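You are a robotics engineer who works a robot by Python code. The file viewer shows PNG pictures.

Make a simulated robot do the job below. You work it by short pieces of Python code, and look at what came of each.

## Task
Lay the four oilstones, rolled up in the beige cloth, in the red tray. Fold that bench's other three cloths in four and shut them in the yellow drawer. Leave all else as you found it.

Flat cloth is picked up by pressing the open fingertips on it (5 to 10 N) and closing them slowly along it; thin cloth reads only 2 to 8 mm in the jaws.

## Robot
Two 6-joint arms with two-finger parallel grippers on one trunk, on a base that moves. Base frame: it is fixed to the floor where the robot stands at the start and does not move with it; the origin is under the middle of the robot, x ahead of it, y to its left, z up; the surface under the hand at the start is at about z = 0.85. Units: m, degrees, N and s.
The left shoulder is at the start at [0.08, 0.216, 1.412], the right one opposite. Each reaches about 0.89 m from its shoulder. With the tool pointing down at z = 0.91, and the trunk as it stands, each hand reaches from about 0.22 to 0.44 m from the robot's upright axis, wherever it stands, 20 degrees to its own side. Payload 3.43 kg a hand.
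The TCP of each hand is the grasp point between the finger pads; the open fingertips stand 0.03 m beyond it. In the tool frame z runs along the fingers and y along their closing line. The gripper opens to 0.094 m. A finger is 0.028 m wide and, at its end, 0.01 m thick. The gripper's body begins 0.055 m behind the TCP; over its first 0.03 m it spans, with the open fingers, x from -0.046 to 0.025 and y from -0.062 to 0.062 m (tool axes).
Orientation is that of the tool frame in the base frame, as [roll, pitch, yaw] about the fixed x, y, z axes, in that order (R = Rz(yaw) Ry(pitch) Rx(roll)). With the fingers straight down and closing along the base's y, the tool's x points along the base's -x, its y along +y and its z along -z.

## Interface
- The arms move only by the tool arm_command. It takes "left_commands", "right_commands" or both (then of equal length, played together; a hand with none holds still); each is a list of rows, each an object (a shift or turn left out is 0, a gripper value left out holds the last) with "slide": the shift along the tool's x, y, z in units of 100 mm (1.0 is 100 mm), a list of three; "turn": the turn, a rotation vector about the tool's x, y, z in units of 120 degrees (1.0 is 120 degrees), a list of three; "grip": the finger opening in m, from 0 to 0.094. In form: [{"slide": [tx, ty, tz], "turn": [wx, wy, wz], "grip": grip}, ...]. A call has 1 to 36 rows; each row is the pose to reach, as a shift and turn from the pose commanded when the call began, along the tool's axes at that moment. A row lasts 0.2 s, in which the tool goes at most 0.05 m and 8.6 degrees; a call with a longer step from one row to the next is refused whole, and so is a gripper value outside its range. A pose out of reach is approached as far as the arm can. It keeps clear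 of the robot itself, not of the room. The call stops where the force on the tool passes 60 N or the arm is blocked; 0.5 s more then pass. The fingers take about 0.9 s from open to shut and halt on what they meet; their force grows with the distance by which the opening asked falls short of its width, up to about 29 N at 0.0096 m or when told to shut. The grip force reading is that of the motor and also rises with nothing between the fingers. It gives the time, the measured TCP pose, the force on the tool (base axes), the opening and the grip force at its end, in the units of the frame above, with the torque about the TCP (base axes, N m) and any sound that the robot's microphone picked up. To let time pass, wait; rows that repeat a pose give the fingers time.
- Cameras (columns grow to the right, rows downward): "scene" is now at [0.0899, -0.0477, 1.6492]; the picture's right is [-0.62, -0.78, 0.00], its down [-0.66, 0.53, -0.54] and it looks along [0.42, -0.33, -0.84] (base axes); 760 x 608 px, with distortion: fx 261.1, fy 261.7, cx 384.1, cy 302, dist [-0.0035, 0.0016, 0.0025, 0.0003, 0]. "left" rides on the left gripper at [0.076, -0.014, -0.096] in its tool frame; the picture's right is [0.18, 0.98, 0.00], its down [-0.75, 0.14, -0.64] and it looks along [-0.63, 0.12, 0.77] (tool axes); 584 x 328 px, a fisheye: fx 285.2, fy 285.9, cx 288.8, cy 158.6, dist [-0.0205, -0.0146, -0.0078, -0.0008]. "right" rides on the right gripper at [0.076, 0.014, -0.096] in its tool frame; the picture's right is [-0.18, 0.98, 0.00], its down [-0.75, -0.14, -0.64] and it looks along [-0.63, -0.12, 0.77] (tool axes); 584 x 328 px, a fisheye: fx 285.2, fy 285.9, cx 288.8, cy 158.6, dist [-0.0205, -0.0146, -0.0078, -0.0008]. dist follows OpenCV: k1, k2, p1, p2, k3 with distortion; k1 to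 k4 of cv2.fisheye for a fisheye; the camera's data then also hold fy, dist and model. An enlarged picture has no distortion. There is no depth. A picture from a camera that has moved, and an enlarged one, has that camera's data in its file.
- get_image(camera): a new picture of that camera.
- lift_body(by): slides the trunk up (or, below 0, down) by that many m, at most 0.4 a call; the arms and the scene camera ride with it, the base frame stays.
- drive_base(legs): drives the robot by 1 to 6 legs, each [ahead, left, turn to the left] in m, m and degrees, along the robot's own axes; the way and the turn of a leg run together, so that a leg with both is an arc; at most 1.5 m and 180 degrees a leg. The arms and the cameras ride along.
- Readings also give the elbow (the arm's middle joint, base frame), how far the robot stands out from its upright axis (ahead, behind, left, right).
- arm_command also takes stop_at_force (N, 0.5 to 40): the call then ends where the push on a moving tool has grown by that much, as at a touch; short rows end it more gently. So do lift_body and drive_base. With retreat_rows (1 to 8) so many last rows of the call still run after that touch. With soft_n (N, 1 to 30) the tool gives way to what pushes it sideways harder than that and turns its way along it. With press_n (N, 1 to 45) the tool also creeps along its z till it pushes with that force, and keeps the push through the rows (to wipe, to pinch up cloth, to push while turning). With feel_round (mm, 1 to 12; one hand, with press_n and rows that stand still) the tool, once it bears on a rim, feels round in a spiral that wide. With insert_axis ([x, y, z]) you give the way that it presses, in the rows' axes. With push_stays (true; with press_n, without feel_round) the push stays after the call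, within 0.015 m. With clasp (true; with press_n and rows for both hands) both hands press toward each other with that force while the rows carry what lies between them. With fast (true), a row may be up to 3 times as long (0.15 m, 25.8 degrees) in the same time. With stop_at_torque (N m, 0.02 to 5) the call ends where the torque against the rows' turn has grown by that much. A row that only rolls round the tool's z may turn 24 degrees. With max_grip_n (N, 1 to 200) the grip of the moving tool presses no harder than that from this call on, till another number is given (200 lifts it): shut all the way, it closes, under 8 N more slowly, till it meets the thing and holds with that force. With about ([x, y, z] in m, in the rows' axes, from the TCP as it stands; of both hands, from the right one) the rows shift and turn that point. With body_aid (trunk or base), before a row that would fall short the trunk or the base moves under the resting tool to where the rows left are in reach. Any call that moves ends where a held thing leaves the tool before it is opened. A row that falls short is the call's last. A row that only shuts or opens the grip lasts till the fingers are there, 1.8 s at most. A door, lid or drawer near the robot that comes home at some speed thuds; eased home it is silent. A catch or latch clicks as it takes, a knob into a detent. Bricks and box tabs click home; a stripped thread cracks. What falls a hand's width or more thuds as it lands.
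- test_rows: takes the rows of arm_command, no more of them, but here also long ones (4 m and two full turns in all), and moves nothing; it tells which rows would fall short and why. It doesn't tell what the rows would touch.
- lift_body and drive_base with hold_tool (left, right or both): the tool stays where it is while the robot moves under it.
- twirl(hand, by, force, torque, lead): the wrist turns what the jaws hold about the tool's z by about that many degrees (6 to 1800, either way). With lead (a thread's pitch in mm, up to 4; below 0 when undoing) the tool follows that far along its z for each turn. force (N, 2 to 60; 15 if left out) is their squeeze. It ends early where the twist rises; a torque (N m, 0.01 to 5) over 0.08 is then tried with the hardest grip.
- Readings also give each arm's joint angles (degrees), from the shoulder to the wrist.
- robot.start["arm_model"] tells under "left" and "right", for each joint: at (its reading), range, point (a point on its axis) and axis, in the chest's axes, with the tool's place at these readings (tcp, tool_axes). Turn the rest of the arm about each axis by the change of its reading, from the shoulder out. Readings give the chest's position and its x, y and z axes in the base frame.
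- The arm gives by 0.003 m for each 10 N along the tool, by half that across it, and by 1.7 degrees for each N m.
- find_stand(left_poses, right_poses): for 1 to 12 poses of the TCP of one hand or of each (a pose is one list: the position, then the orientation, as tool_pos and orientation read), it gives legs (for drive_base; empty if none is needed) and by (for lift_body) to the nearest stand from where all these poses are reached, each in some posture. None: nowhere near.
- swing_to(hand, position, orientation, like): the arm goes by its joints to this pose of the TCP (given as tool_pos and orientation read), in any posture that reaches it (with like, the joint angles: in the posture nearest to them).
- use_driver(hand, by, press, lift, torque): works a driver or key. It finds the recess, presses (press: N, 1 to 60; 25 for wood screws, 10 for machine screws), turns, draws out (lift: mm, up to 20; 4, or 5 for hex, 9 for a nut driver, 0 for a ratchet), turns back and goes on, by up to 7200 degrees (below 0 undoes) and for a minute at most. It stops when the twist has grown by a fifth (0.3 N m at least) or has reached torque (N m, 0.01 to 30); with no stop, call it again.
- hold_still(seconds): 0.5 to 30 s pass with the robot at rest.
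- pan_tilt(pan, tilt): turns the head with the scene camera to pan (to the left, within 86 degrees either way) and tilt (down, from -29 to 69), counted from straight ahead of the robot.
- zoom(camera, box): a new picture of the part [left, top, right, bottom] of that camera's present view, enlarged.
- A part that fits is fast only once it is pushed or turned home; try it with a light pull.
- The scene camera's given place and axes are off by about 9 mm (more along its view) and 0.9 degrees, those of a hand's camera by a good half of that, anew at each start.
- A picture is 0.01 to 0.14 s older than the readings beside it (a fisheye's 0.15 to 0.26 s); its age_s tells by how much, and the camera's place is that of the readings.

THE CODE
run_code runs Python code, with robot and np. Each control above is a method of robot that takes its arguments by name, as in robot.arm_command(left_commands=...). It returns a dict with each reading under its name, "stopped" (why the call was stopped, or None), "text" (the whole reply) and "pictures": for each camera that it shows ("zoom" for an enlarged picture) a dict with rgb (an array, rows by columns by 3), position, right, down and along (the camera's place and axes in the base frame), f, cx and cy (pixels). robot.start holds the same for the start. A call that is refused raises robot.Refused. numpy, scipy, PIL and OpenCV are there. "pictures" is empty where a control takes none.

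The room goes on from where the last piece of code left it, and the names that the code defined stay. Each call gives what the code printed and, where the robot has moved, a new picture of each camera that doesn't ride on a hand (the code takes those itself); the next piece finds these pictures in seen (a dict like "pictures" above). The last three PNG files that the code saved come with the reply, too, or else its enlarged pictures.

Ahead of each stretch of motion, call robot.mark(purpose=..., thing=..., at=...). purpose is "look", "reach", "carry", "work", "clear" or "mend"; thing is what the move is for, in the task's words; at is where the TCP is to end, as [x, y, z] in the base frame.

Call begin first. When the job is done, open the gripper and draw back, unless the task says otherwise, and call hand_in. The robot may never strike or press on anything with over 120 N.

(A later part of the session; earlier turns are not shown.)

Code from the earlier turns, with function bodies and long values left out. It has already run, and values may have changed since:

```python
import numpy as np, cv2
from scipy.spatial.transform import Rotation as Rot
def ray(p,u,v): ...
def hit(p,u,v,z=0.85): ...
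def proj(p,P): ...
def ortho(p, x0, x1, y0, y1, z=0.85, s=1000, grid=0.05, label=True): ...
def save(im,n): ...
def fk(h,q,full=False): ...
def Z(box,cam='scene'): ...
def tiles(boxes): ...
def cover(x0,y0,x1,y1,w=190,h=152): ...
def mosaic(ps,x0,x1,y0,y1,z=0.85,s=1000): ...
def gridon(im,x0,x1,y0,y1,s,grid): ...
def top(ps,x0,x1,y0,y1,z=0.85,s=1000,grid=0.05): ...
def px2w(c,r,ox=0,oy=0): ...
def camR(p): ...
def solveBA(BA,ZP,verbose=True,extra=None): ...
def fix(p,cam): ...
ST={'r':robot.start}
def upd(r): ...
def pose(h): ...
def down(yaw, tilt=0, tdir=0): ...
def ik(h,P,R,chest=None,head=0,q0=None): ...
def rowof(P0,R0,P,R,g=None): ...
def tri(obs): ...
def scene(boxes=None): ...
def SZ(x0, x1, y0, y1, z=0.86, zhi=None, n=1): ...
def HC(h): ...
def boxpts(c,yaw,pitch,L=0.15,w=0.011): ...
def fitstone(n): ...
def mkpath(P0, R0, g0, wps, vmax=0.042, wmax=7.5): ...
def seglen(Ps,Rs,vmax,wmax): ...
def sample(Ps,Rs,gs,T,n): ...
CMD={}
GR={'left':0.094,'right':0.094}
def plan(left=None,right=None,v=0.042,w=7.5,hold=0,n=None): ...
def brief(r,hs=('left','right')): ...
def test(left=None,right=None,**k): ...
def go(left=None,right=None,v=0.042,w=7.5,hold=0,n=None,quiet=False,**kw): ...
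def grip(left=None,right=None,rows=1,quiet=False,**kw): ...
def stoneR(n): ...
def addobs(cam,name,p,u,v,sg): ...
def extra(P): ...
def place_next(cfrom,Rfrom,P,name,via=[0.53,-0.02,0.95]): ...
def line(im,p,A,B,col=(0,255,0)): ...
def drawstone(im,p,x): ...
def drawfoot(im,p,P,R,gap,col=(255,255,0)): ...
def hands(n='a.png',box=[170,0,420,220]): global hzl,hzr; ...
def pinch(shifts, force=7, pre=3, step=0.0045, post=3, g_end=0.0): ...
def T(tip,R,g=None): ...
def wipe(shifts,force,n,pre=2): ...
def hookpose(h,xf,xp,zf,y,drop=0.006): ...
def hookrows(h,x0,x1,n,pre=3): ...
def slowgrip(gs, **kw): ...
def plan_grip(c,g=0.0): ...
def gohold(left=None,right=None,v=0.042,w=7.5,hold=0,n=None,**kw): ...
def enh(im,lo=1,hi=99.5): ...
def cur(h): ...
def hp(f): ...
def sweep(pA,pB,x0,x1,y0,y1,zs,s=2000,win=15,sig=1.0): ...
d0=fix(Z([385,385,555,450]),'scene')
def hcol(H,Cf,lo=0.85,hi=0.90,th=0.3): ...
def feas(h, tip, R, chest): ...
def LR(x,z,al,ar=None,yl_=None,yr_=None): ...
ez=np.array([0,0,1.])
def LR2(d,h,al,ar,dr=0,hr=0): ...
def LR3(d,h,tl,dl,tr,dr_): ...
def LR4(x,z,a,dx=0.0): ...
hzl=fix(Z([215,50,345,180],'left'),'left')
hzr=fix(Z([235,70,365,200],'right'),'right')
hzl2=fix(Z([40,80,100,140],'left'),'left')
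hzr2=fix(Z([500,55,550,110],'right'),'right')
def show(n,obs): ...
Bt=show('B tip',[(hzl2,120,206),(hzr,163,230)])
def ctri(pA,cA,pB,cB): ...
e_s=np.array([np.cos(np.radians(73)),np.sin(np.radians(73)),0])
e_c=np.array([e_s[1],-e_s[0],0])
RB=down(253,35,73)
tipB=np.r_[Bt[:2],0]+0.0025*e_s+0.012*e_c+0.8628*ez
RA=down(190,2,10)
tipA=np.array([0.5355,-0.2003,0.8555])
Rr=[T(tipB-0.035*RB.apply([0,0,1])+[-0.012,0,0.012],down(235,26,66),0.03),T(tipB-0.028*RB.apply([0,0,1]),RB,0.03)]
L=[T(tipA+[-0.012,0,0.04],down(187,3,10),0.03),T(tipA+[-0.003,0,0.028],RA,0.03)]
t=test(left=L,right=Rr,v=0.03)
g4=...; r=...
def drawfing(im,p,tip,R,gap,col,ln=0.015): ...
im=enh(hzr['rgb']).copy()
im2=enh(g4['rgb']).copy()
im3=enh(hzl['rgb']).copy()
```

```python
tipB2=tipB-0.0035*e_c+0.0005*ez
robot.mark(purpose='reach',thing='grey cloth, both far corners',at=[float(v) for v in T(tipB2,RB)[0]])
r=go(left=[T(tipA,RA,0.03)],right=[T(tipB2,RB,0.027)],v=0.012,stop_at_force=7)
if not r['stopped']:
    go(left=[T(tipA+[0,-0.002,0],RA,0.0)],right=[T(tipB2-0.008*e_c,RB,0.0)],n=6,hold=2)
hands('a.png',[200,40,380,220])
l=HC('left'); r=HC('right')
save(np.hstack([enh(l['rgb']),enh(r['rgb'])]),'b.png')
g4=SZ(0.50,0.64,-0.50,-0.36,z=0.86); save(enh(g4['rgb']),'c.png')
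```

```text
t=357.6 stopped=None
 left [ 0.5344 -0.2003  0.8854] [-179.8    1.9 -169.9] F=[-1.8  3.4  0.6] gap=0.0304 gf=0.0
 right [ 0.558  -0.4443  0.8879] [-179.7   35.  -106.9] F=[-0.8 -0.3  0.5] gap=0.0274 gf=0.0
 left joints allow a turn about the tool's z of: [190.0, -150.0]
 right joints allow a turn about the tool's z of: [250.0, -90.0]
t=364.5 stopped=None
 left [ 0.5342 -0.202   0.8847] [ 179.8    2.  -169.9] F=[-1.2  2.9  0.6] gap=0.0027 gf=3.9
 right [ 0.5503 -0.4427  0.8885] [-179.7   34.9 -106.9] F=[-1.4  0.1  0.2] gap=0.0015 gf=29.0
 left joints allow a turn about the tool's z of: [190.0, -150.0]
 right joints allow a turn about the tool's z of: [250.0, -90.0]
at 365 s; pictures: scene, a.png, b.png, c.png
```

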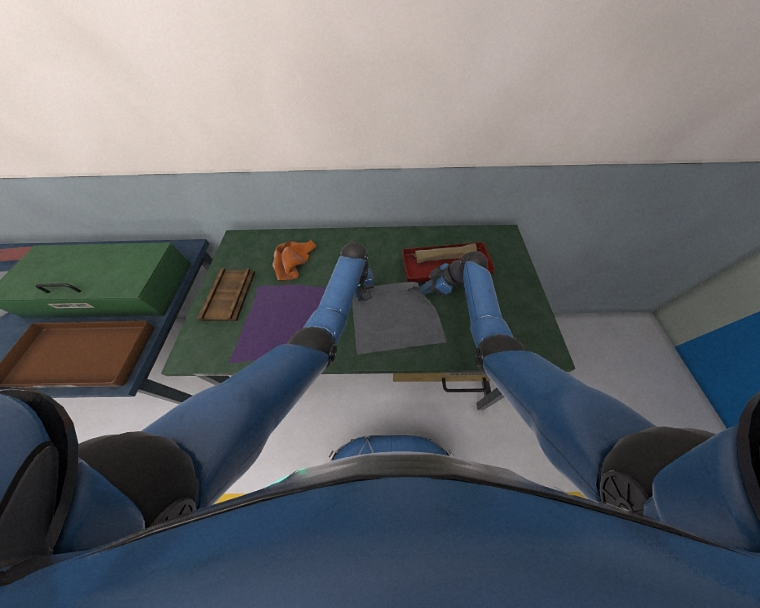

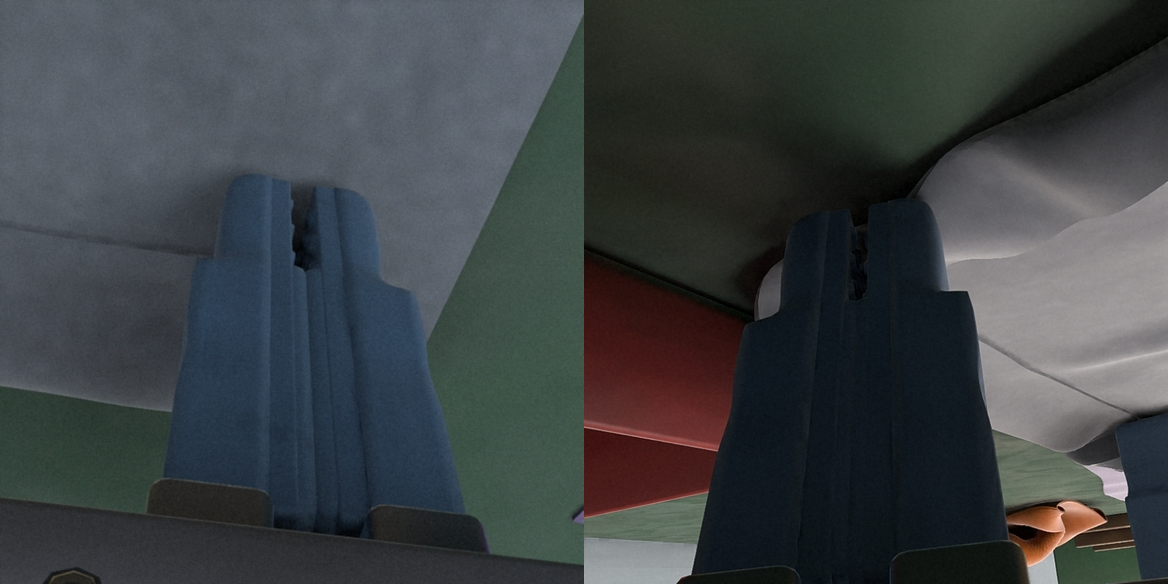

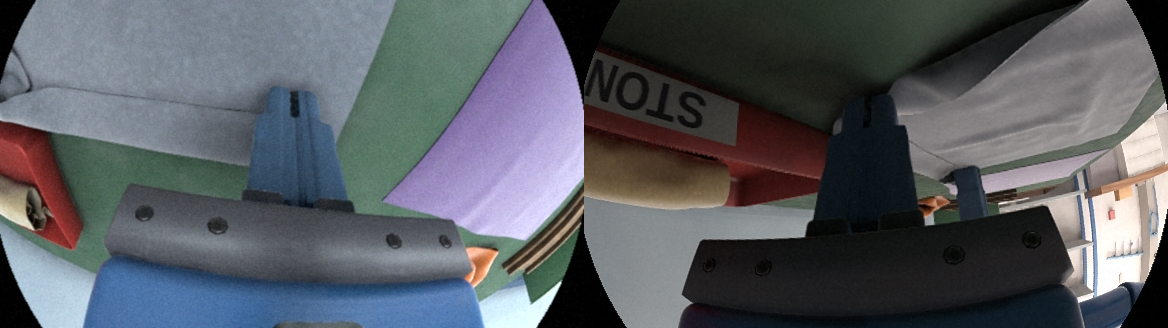

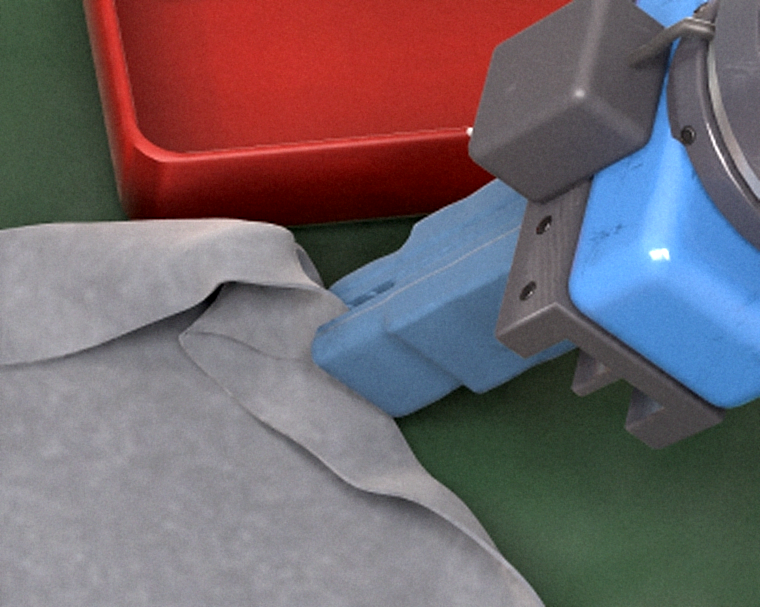

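```python
grip(left=0.0)
```

```text
t=364.8 stopped=None
 left [ 0.5342 -0.202   0.8847] [ 179.8    2.  -169.9] F=[-1.1  3.   0.4] gap=0.0027 gf=4.4
 left joints allow a turn about the tool's z of: [190.0, -150.0]
at 365 s; pictures: scene
```

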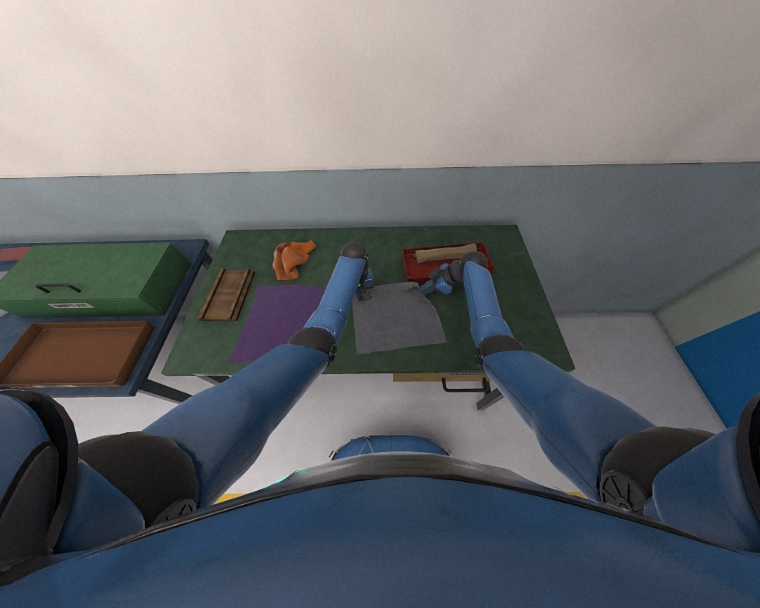

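```python
r=upd(robot.arm_command(left_commands=[{'grip':0.007},{'grip':0.0}])); GR['left']=0.0; brief(r,['left'])
hd=6.8
n_=np.array([np.cos(np.radians(hd)),np.sin(np.radians(hd)),0]); u_=np.array([-n_[1],n_[0],0])
g3=SZ(0.26,0.62,-0.52,-0.14,z=0.85); save(top(g3,0.26,0.62,-0.52,-0.14,z=0.852,s=2000),'a.png')
# the corner's frame as it sits in the right jaws, and where the hand would be with the corner lying flat
Rnow=cur('right')[1]; F0=np.stack([e_s,ez,np.cross(e_s,ez)],1); F1=np.stack([n_,u_,ez],1)
Rflat=Rot.from_matrix(F1@F0.T)*Rnow
print('flat z',Rflat.apply([0,0,1]).round(2),'x',Rflat.apply([1,0,0]).round(2))
zf=Rflat.apply([0,0,1]); print(np.degrees(np.arctan2(zf[1],zf[0])), np.degrees(np.arctan2(*Rflat.apply([1,0,0])[[1,0]])))
```

```text
t=370.6 stopped=None
 left [ 0.5347 -0.2021  0.8849] [ 179.8    1.9 -169.9] F=[-0.3  3.5  1.3] gap=0.0023 gf=21.3
 left joints allow a turn about the tool's z of: [190.0, -150.0]
flat z [ 0.67 -0.75  0.  ] x [-0.75 -0.67 -0.  ]
-48.199999999999996 -138.20000000000002
at 371 s; pictures: scene, a.png
```

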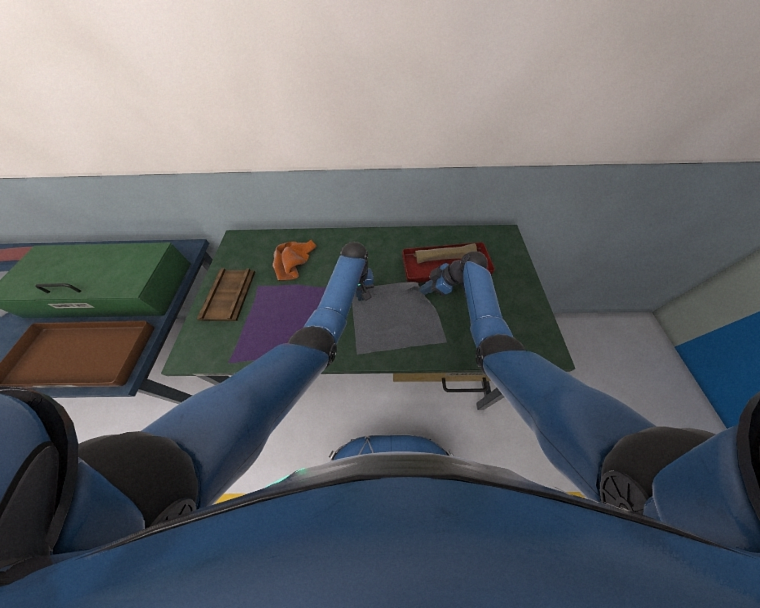

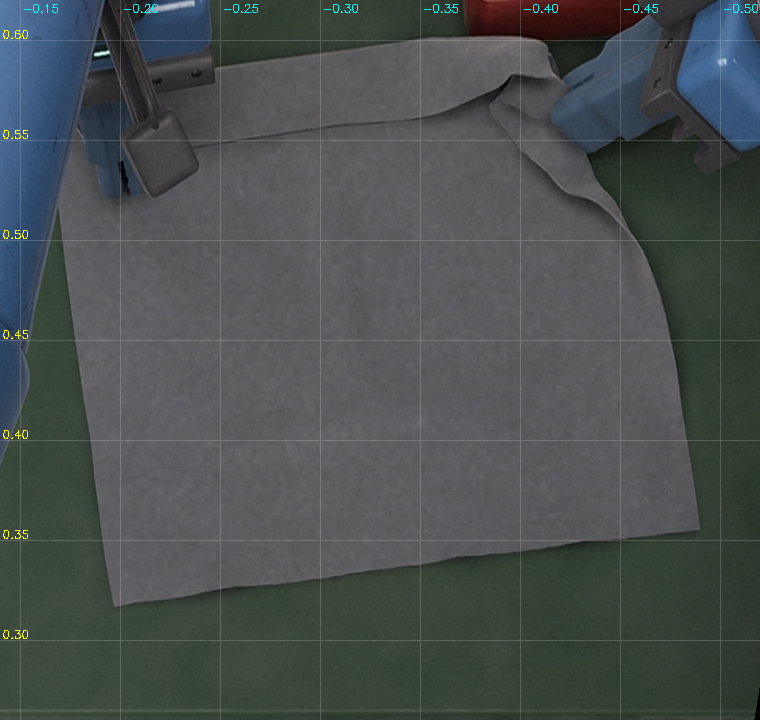

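```python
hd=7.4
n_=np.array([np.cos(np.radians(hd)),np.sin(np.radians(hd)),0]); u_=np.array([-n_[1],n_[0],0])
CL=np.array([0.319,-0.197,0.85]); CR=np.array([0.357,-0.489,0.85])
EL=CL-0.033*u_; ER=CR+0.002*u_
L=[T(EL+0.212*n_+0.03*ez,down(189,5,7),0),T(EL+0.195*n_+0.065*ez,down(187,9,7),0),T(EL+0.165*n_+0.088*ez,down(187,12,7),0)]
Rr=[T(ER+0.022*u_+0.205*n_+0.04*ez,down(256,22,68),0),T(ER+0.008*u_+0.195*n_+0.068*ez,down(258,8,0),0),T(ER+0.001*u_+0.165*n_+0.088*ez,down(255,25,-60),0)]
t=test(left=L,right=Rr,v=0.025)
if 'short' not in t['text']:
    robot.mark(purpose='work',thing='grey cloth: first fold',at=[float(v) for v in L[-1][0]])
    gohold(left=L,right=Rr,v=0.025)
    g3=SZ(0.26,0.62,-0.52,-0.14,z=0.85,zhi=0.95); save(enh(g3['rgb']),'a.png')
    l=HC('left'); r=HC('right')
    save(np.hstack([enh(l['rgb']),enh(r['rgb'])]),'b.png')
    save(top(g3,0.26,0.62,-0.52,-0.14,z=0.852,s=2000),'c.png')
```

```text
9 rows: every row is in reach
t=373.0 stopped=None
 left [ 0.4812 -0.2094  0.9667] [ 179.9   11.9 -172.9] F=[-1.1 -0.5 -0.1] gap=0.0023 gf=20.9
 right [ 0.5142 -0.4541  0.9655] [-161.7  -17.4 -108.2] F=[ 1.1  1.2 -0.1] gap=0.0015 gf=29.1
 left joints allow a turn about the tool's z of: [190.0, -150.0]
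 right joints allow a turn about the tool's z of: [230.0, -100.0]
at 373 s; pictures: scene, a.png, b.png, c.png
```

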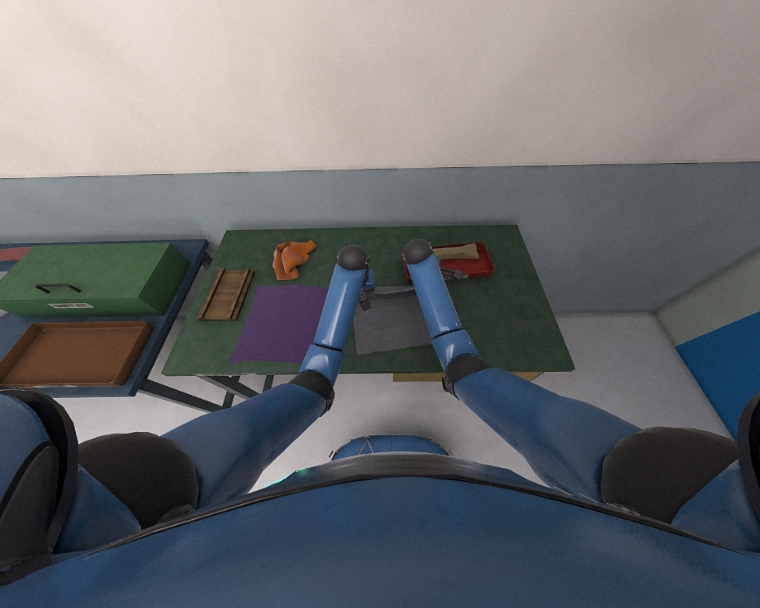

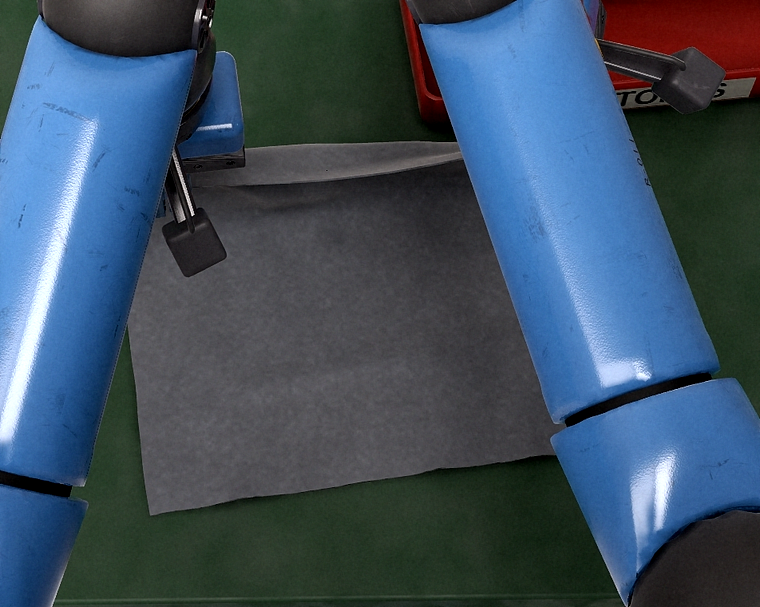

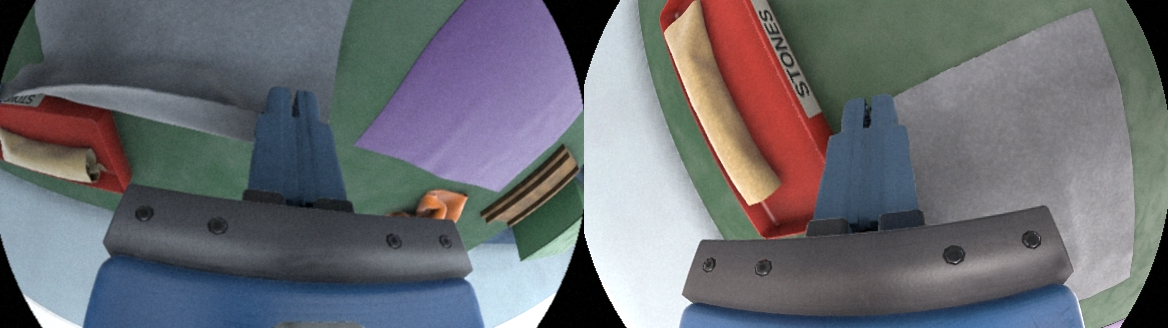

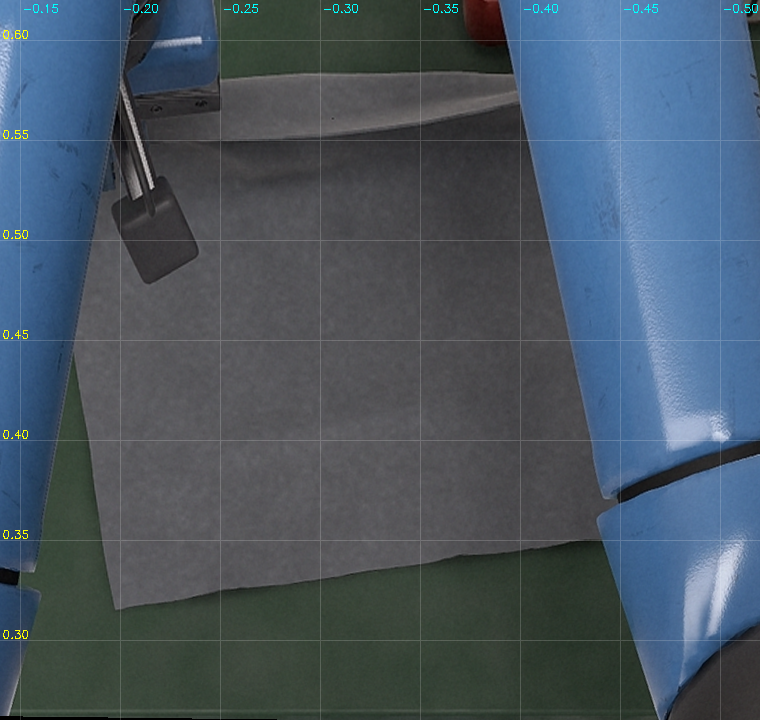

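```python
hzl=fix(Z([0,0,140,140],'left'),'left'); z0=enh(hzl['rgb'])
L=[T(EL+0.12*n_+0.092*ez,down(187,13,7),0),T(EL+0.07*n_+0.070*ez,down(187,12,7),0),T(EL+0.035*n_+0.045*ez,down(187,10,7),0),T(EL+0.014*n_+0.026*ez,down(187,8,7),0)]
Rr=[T(ER-0.003*u_+0.12*n_+0.092*ez,down(247,34,-55),0),T(ER-0.005*u_+0.07*n_+0.070*ez,down(238,43,-48),0),T(ER-0.006*u_+0.035*n_+0.046*ez,down(231,48,-44),0),T(ER-0.006*u_+0.014*n_+0.028*ez,down(228,50,-42),0)]
t=test(left=L,right=Rr,v=0.02)
if 'short' not in t['text']:
    robot.mark(purpose='work',thing='grey cloth: first fold',at=[float(v) for v in L[-1][0]])
    gohold(left=L,right=Rr,v=0.02)
    g3=SZ(0.26,0.56,-0.52,-0.14,z=0.85,zhi=0.9); save(np.hstack([z0,enh(g3['rgb'])[:584]]),'a.png')
    l=HC('left'); r=HC('right')
    save(np.hstack([enh(l['rgb']),enh(r['rgb'])]),'b.png')
    save(top(g3,0.26,0.56,-0.52,-0.14,z=0.852,s=2000),'c.png')
```

```text
11 rows: every row is in reach
t=375.7 stopped=None
 left [ 0.3322 -0.2296  0.9053] [-180.     8.  -173.2] F=[ 0.3 -1.5 -0.1] gap=0.0023 gf=21.4
 right [ 0.3536 -0.474   0.8975] [-129.6    0.3 -131.9] F=[2.1 3.  0.7] gap=0.0015 gf=29.3
 left joints allow a turn about the tool's z of: [200.0, -140.0]
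 right joints allow a turn about the tool's z of: [180.0, -150.0]
at 376 s; pictures: scene, a.png, b.png, c.png
```

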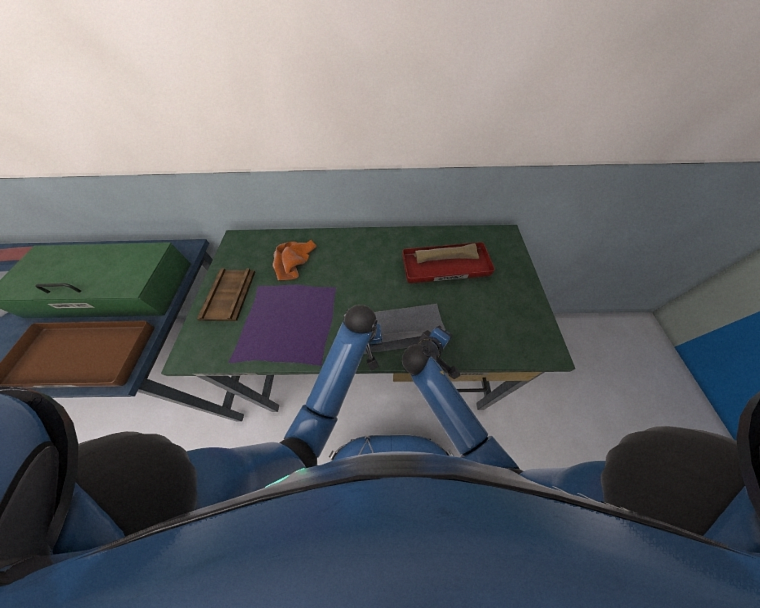

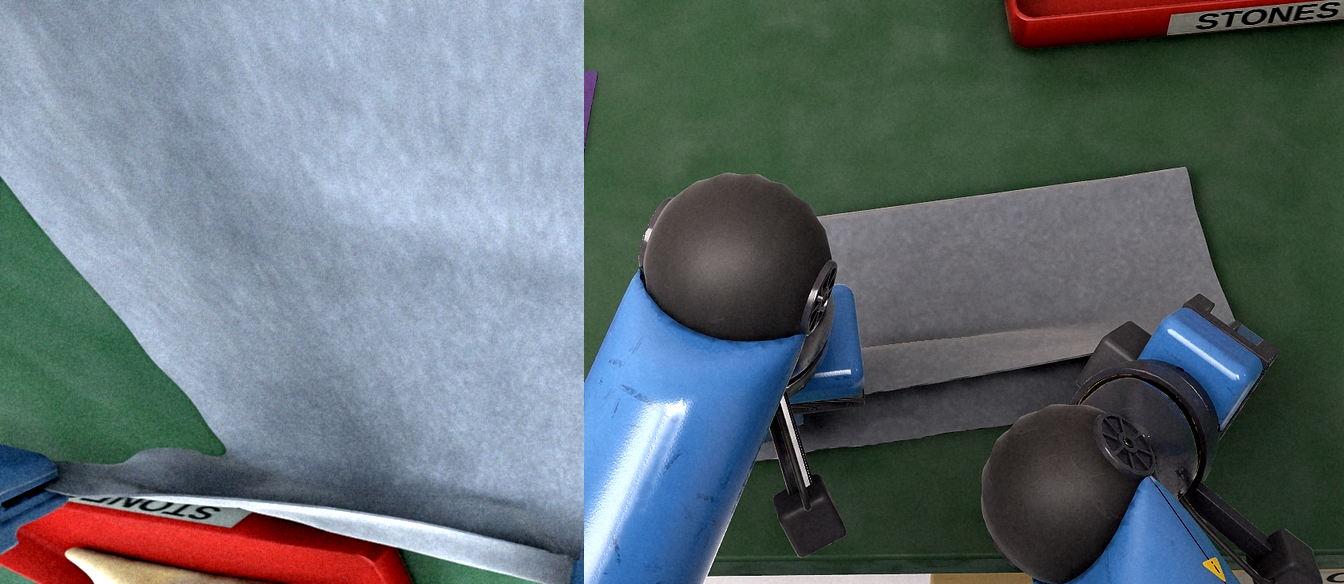

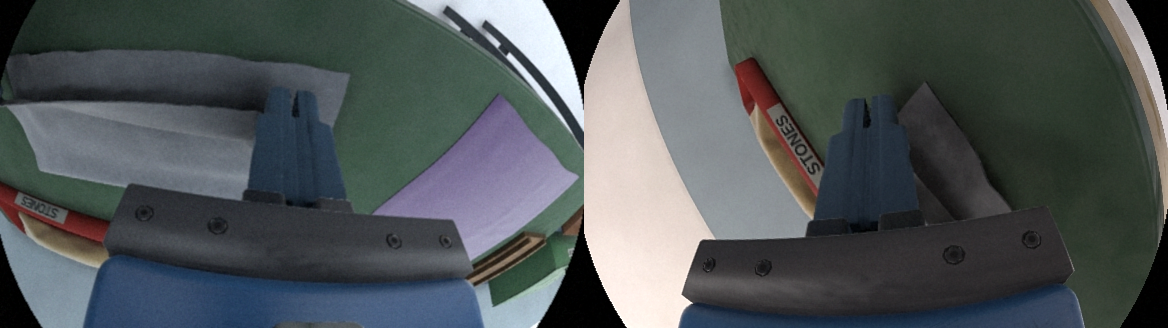

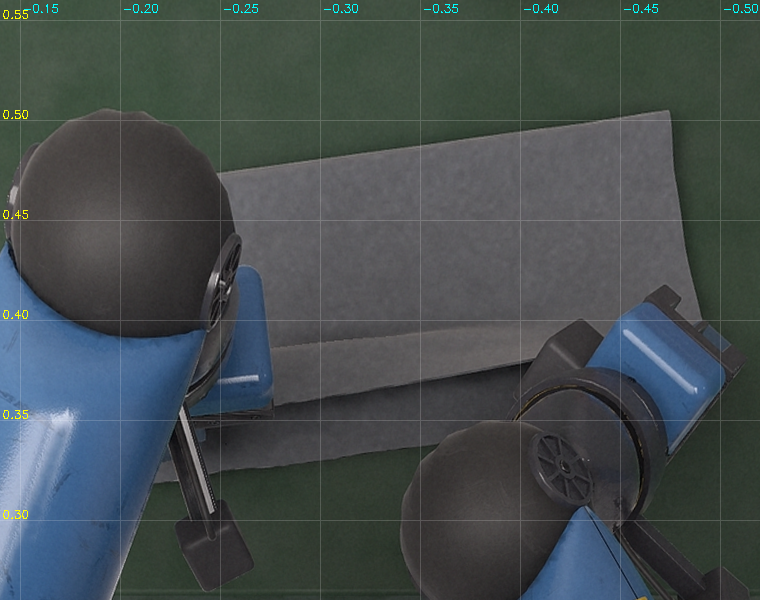

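```python
print('CL',hit(l,350,74,0.851),'CR',hit(r,925-584,81,0.851))
for h in ('left','right'):
    P,R=pose(h); print(h,P+R.apply([0,0,0.03]))
for uv in [(870,392),(960,376),(1050,361)]:
    P=hit(g3,uv[0]-584,uv[1],0.876); print(P,(P-CL)@n_)
for uv in [(800,454),(900,443),(990,428)]:
    P=hit(g3,uv[0]-584,uv[1],0.851); print(P,(P-CL)@n_)
hands('a.png',[220,40,400,220])
```

```text
CL [ 0.3151 -0.1986  0.851 ] CR [ 0.3502 -0.491   0.851 ]
left [ 0.3363 -0.2291  0.8756]
right [ 0.3709 -0.4894  0.8784]
[ 0.3478 -0.2809  0.876 ] 0.017739777472563664
[ 0.3566 -0.3304  0.876 ] 0.020086041583828262
[ 0.3649 -0.3804  0.876 ] 0.021863067434898065
[ 0.3223 -0.2416  0.851 ] -0.0024845103342304824
[ 0.328  -0.2969  0.851 ] -0.003959105211018381
[ 0.3362 -0.3471  0.851 ] -0.0023237819787824
at 376 s; pictures: a.png
```

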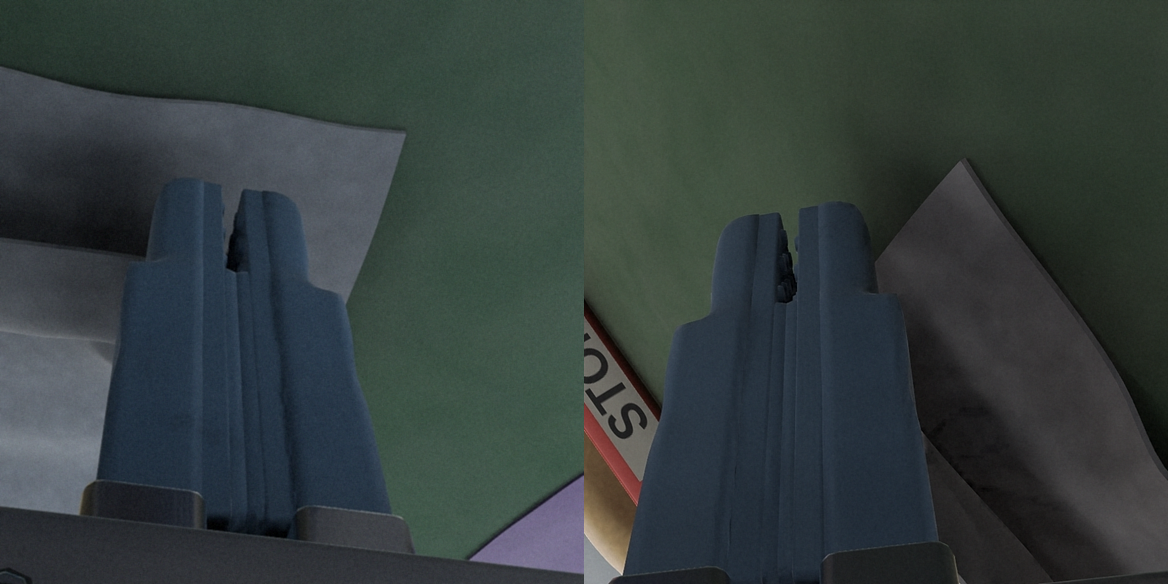

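```python
RLf=down(187,6,7); RRf=down(228,50,-42)
tL=EL-0.004*n_+0.009*ez; tR=ER-0.005*u_-0.005*n_+0.016*ez
robot.mark(purpose='work',thing='grey cloth: first fold, set the edge down',at=[float(v) for v in T(tL,RLf)[0]])
gohold(left=[T(tL,RLf,0)],right=[T(tR,RRf,0)],v=0.012)
l=HC('left'); r=HC('right')
print('CL',hit(l,350,74,0.851))
hands('a.png',[220,40,400,220])
g3=SZ(0.26,0.56,-0.52,-0.14,z=0.85,zhi=0.9); save(top(g3,0.26,0.56,-0.52,-0.14,z=0.852,s=2000),'c.png')
save(np.hstack([enh(l['rgb']),enh(r['rgb'])]),'b.png')
```

```text
t=376.9 stopped=None
 left [ 0.3161 -0.231   0.8888] [-179.9    6.2 -173.1] F=[ 0.8 -3.4 -0.4] gap=0.0023 gf=21.1
 right [ 0.3349 -0.4774  0.8854] [-130.1    0.2 -132. ] F=[1.4 5.7 1.1] gap=0.0015 gf=28.4
 left joints allow a turn about the tool's z of: [200.0, -140.0]
 right joints allow a turn about the tool's z of: [180.0, -160.0]
CL [ 0.2901 -0.2067  0.851 ]
at 377 s; pictures: scene, a.png, c.png, b.png
```

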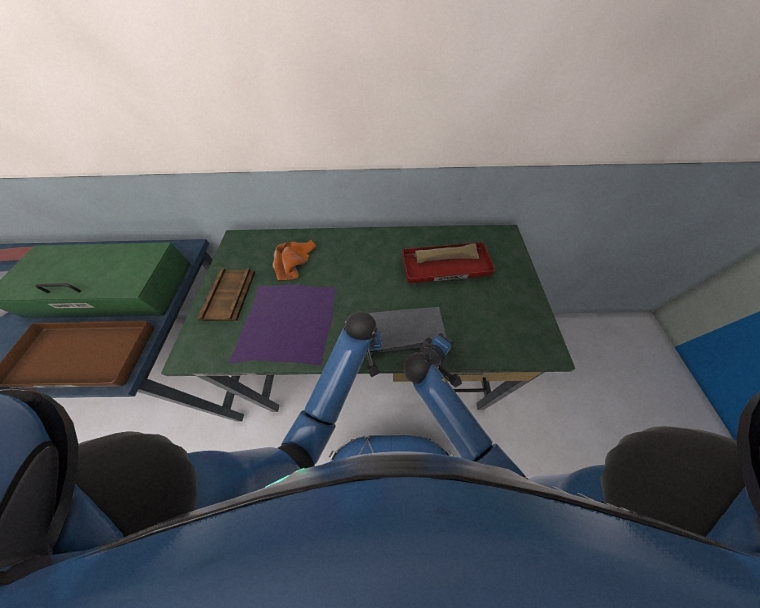

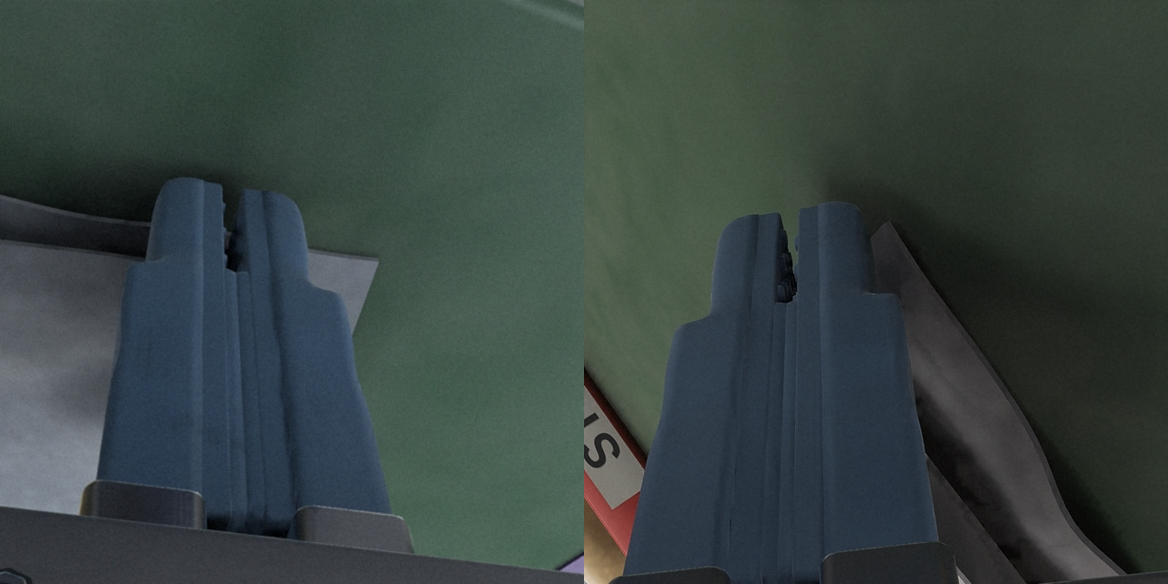

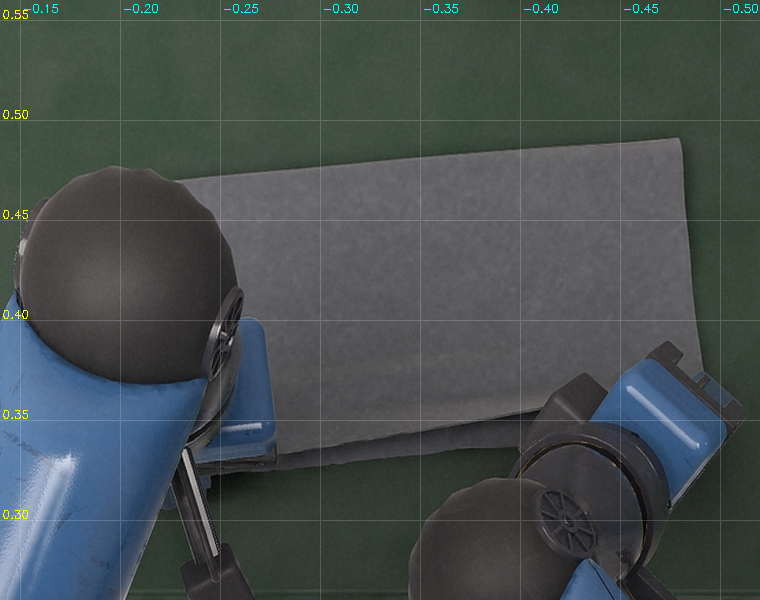

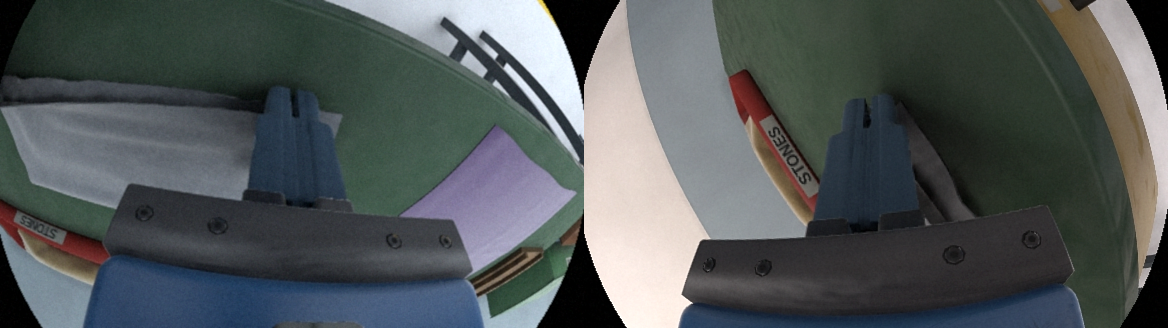

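```python
cr=hit(hzr,888-584,222,0.851); cl=hit(hzl,378,259,0.851); print(cr,cl,(tR-cr)@n_,(tR-cr)@u_,(tL-cl)@n_,(tL-cl)@u_)
tR2=tR-0.009*n_+0.002*u_-0.001*ez
gohold(right=[T(tR2,RRf,0)],v=0.012,n=2)
robot.mark(purpose='clear',thing='grey cloth',at=[0.30,-0.50,0.94])
grip(left=0.03,right=0.013,quiet=True)
L=[T(tL+[-0.004,0,0.03],down(187,8,7),0.03),T(tL+[0.0,0.03,0.075],down(185,14,5),0.03)]
Rr=[T(tR2-0.02*n_-0.016*u_+0.004*ez,RRf,0.016),T(tR2+[-0.035,-0.04,0.06],down(235,42,-30),0.03)]
t=test(left=L,right=Rr,v=0.025)
if 'short' not in t['text']: go(left=L,right=Rr,v=0.025)
g3=SZ(0.26,0.56,-0.54,-0.14,z=0.85,zhi=0.9); save(enh(g3['rgb']),'a.png'); save(top(g3,0.26,0.56,-0.54,-0.14,z=0.852,s=2000),'c.png')
l=HC('left'); r=HC('right')
save(np.hstack([enh(l['rgb']),enh(r['rgb'])]),'b.png')
```

```text
[ 0.3407 -0.4923  0.851 ] [ 0.3152 -0.1994  0.851 ] 0.011604663943753042 -0.001803770907875043 4.232280784648005e-05 -0.03112171801084219
t=377.7 stopped=None
 right [ 0.3266 -0.4766  0.885 ] [-130.     0.3 -132.1] F=[1.4 3.3 1.7] gap=0.0015 gf=29.0
 right joints allow a turn about the tool's z of: [180.0, -160.0]
6 rows: every row is in reach
t=380.1 stopped=None
 left [ 0.313  -0.2014  0.9639] [ 179.9   13.7 -175.2] F=[-2.4  0.9 -1.6] gap=0.0300 gf=0.0
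 right [ 0.2916 -0.5225  0.9469] [-138.3    3.2 -124.2] F=[1.2 0.2 0.5] gap=0.0289 gf=0.0
 left joints allow a turn about the tool's z of: [190.0, -140.0]
 right joints allow a turn about the tool's z of: [200.0, -130.0]
at 380 s; pictures: scene, a.png, c.png, b.png
```

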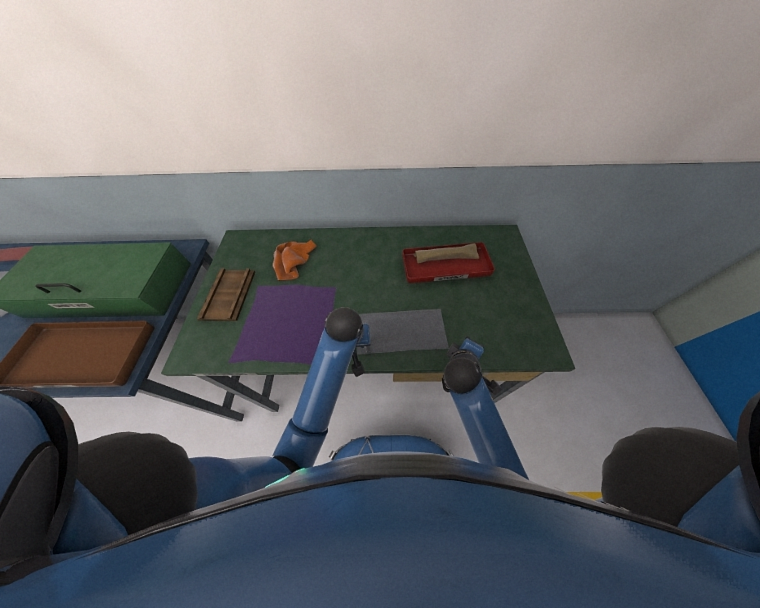

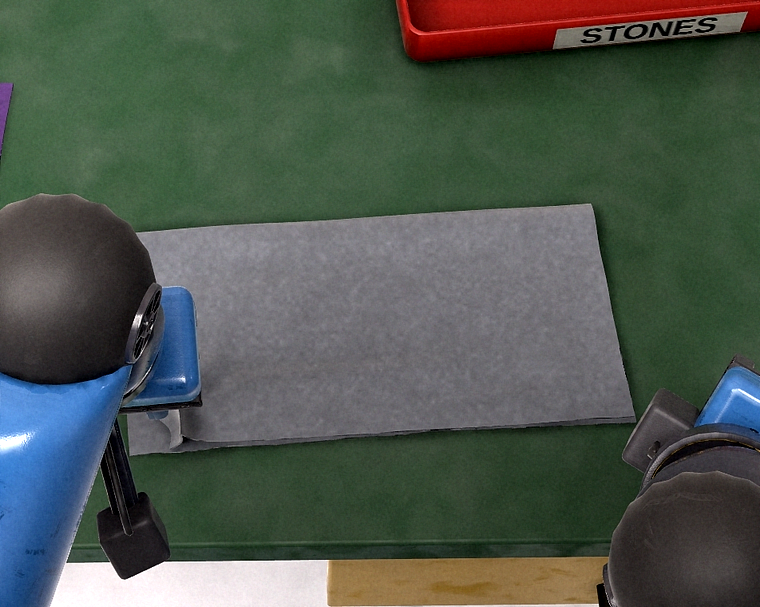

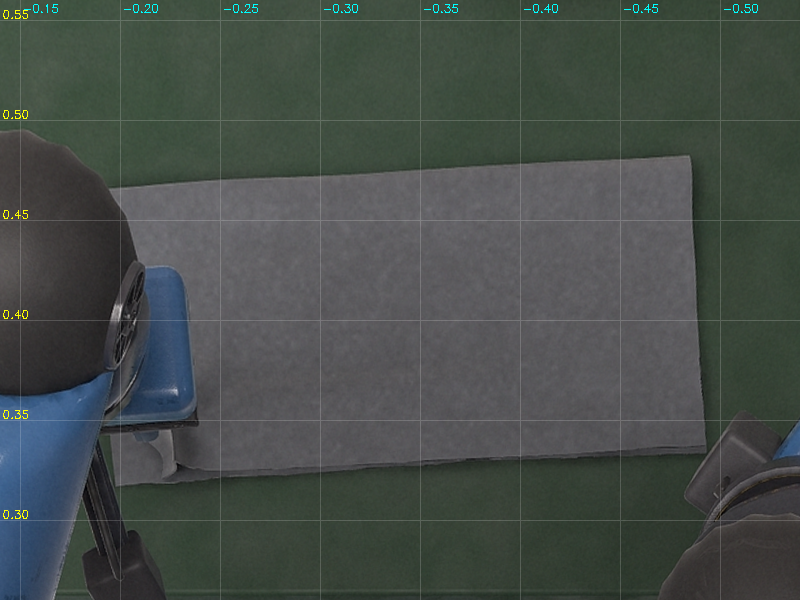

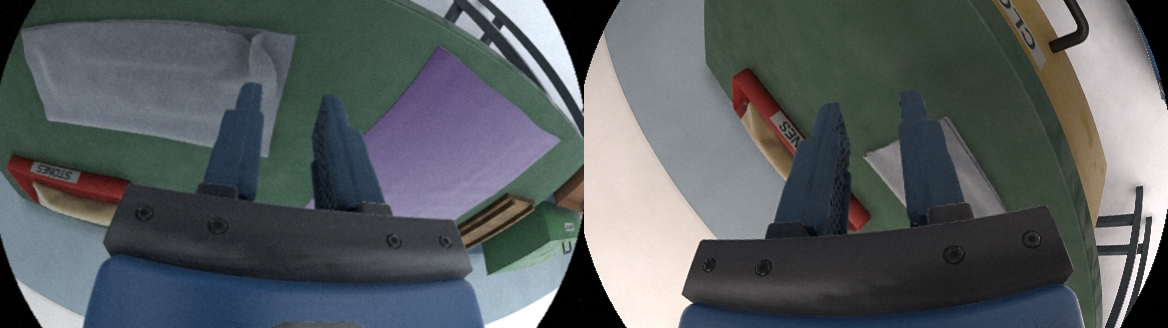

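```python
dz=fix(Z([400,0,584,160],'right'),'right'); save(enh(dz['rgb']),'a.png')
d1=fix(Z([380,350,560,430],'scene'),'scene'); save(enh(d1['rgb']),'b.png')
d0f=fix(d0,'scene'); save(enh(d0f['rgb']),'c.png'); print(d0f['position'],d1['position'],dz['position'])
print(ST['r']['stands out'])
```

```text
[ 0.1099 -0.297   1.649 ] [ 0.0103 -0.2973  1.6498] [ 0.1845 -0.5476  1.0033]
[0.44, 0.4, 0.34, 0.34]
at 380 s; pictures: a.png, b.png, c.png
```

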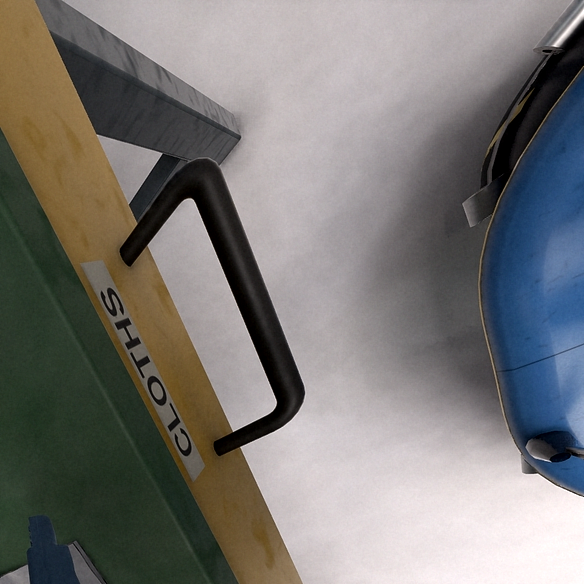

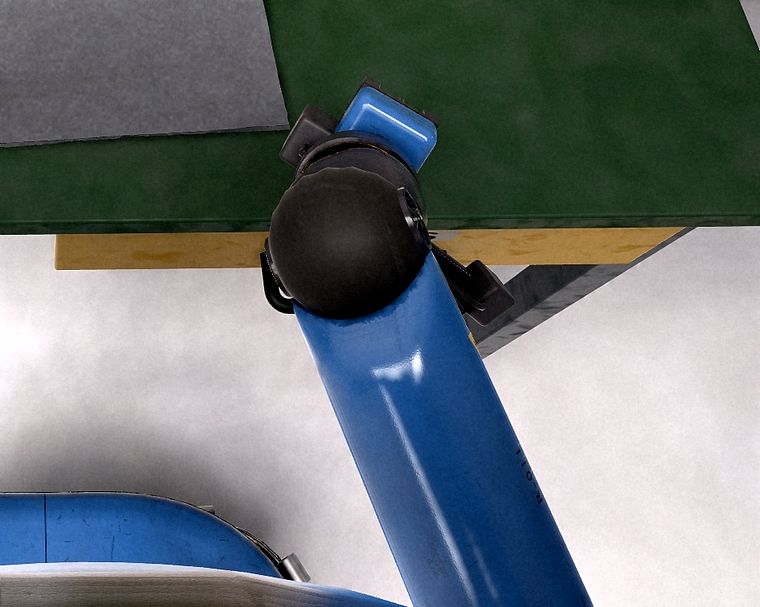

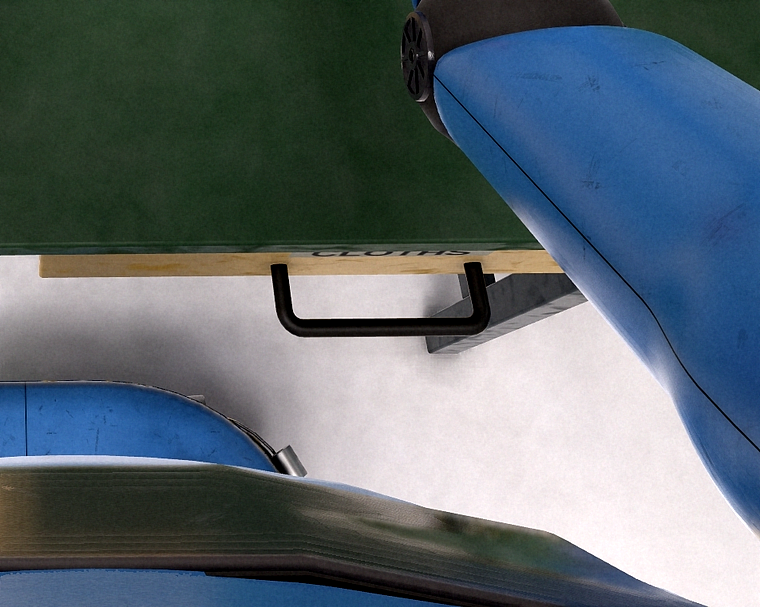

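```python
pr=show('post R',[(dz,127,257),(d0f,472,264)])
pl=show('post L',[(dz,219,448),(d0f,279,266),(d1,265,254)][:2])
cR=show('bend R',[(dz,205,174),(d0f,479,323)])
cL=show('bend L',[(dz,291,405),(d0f,292,324)])
def linetri(obsA,obsB):
    ns=[];ds=[]
    for p,a,b in (obsA,obsB):
        n=np.cross(ray(p,*a),ray(p,*b)); n/=np.linalg.norm(n); ns.append(n); ds.append(n@p['position'])
    return lambda y: np.linalg.solve(np.array(ns+[[0,1,0]]),ds+[y])
f=linetri((dz,(217,210),(283,370)),(d0f,(320,327),(450,326))); print('bar',f(-0.49),f(-0.58))
f=linetri((dz,(50,0),(302,583)),(d0f,(41,278),(560,273))); print('front bottom',f(-0.4),f(-0.7))
f=linetri((dz,(50,0),(302,583)),(d1,(57,269),(625,263))); print('front bottom',f(-0.4),f(-0.7))
show('BL',[(d0f,41,278),(d1,57,269)])
for z in (0.70,0.72,0.74): print(z,hit(d1,57,269,z),hit(d1,627,263,z))
print(hit(d1,57,234,0.80),hit(d1,680,228,0.80))
im=enh(dz['rgb']).copy()
```

```text
post R [ 0.271  -0.63    0.7332] [0.0, 0.0]
post L [ 0.269  -0.487   0.7418] [0.7, 0.6]
bend R [ 0.2275 -0.6207  0.7458] [7.0, 3.4]
bend L [ 0.2299 -0.4914  0.7399] [2.6, 1.6]
bar [ 0.2394 -0.49    0.6597] [ 0.2367 -0.58    0.6788]
front bottom [ 0.2711 -0.4     0.6924] [ 0.2806 -0.7     0.6361]
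front bottom [ 0.1646 -0.4     1.0877] [-0.1542 -0.7     2.2487]
BL [ 0.2681 -0.3147  0.7106] [0.4, 0.4]
0.7 [ 0.271  -0.3152  0.7   ] [ 0.2707 -0.7989  0.7   ]
0.72 [ 0.2655 -0.3148  0.72  ] [ 0.2652 -0.7883  0.72  ]
0.74 [ 0.26   -0.3145  0.74  ] [ 0.2597 -0.7777  0.74  ]
[ 0.2705 -0.314   0.8   ] [ 0.2696 -0.7945  0.8   ]
at 380 s; pictures: none, as the robot has not moved
```

```python
print(hit(d0f,385,326.5,0.738),hit(dz,250,290,0.738))
def tl(h,wps):
    P0,R0=cur(h); rows=[rowof(P0,R0,P,R) for P,R,g in wps]
    try: t=robot.test_rows(**{h+'_commands':rows}); return t['text']
    except robot.Refused as e: return 'refused '+str(e)
bx,by=ST['r']['robot x, y, heading'][:2]
for z in (0.74,):
  for yy in (0.0,-0.1):
    wps=[T([bx+0.36,by-0.15,0.9],down(270,15,0))]+[T([bx+x,by+yy,z],down(270,0,0)) for x in np.arange(0.34,-0.13,-0.02)]
    print(z,yy,tl('right',wps)[:420])
print([k for k in robot.start.keys()])
```

```text
[ 0.229  -0.5575  0.738 ] [ 0.2271 -0.5616  0.738 ]
0.74 0.0 right hand would fall short: row 10, 11, 12, 13, 14, 15, 16, 17, 18, 19, 20, 21, 22, 23, 24, 25 (row 10: the arm would meet the robot's body; short by 0.01 m and 0.0 degrees; no clear posture reaches the last pose from here; it does with the base -0.212 m ahead and 0.212 to the left; with body_aid the robot looks for a place from which the rows are in reach)
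0.74 -0.1 right hand would fall short: row 13, 14, 15, 16, 17, 18, 19, 20, 21, 22, 23, 24, 25 (row 13: the arm would meet the robot's body; short by 0.021 m and 0.0 degrees; no clear posture reaches the last pose from here; it does with the base -0.141 m ahead and 0.141 to the left; with body_aid the robot looks for a place from which the rows are in reach)
['stopped', 'text', 'clock', 'left_tool_pos', 'left_orientation', 'left_contact_force', 'left_moment', 'left_finger_gap', 'left_gripper_force', 'left_joint angles', 'left_elbow', 'right_tool_pos', 'right_orientation', 'right_contact_force', 'right_moment', 'right_finger_gap', 'right_gripper_force', 'right_joint angles', 'right_elbow', 'trunk travel left (down, up)', 'robot x, y, heading', 'stands out', 'chest position', 'chest axes', 'head pan, tilt', 'pictures', 'arm_model']
at 380 s; pictures: scene
```

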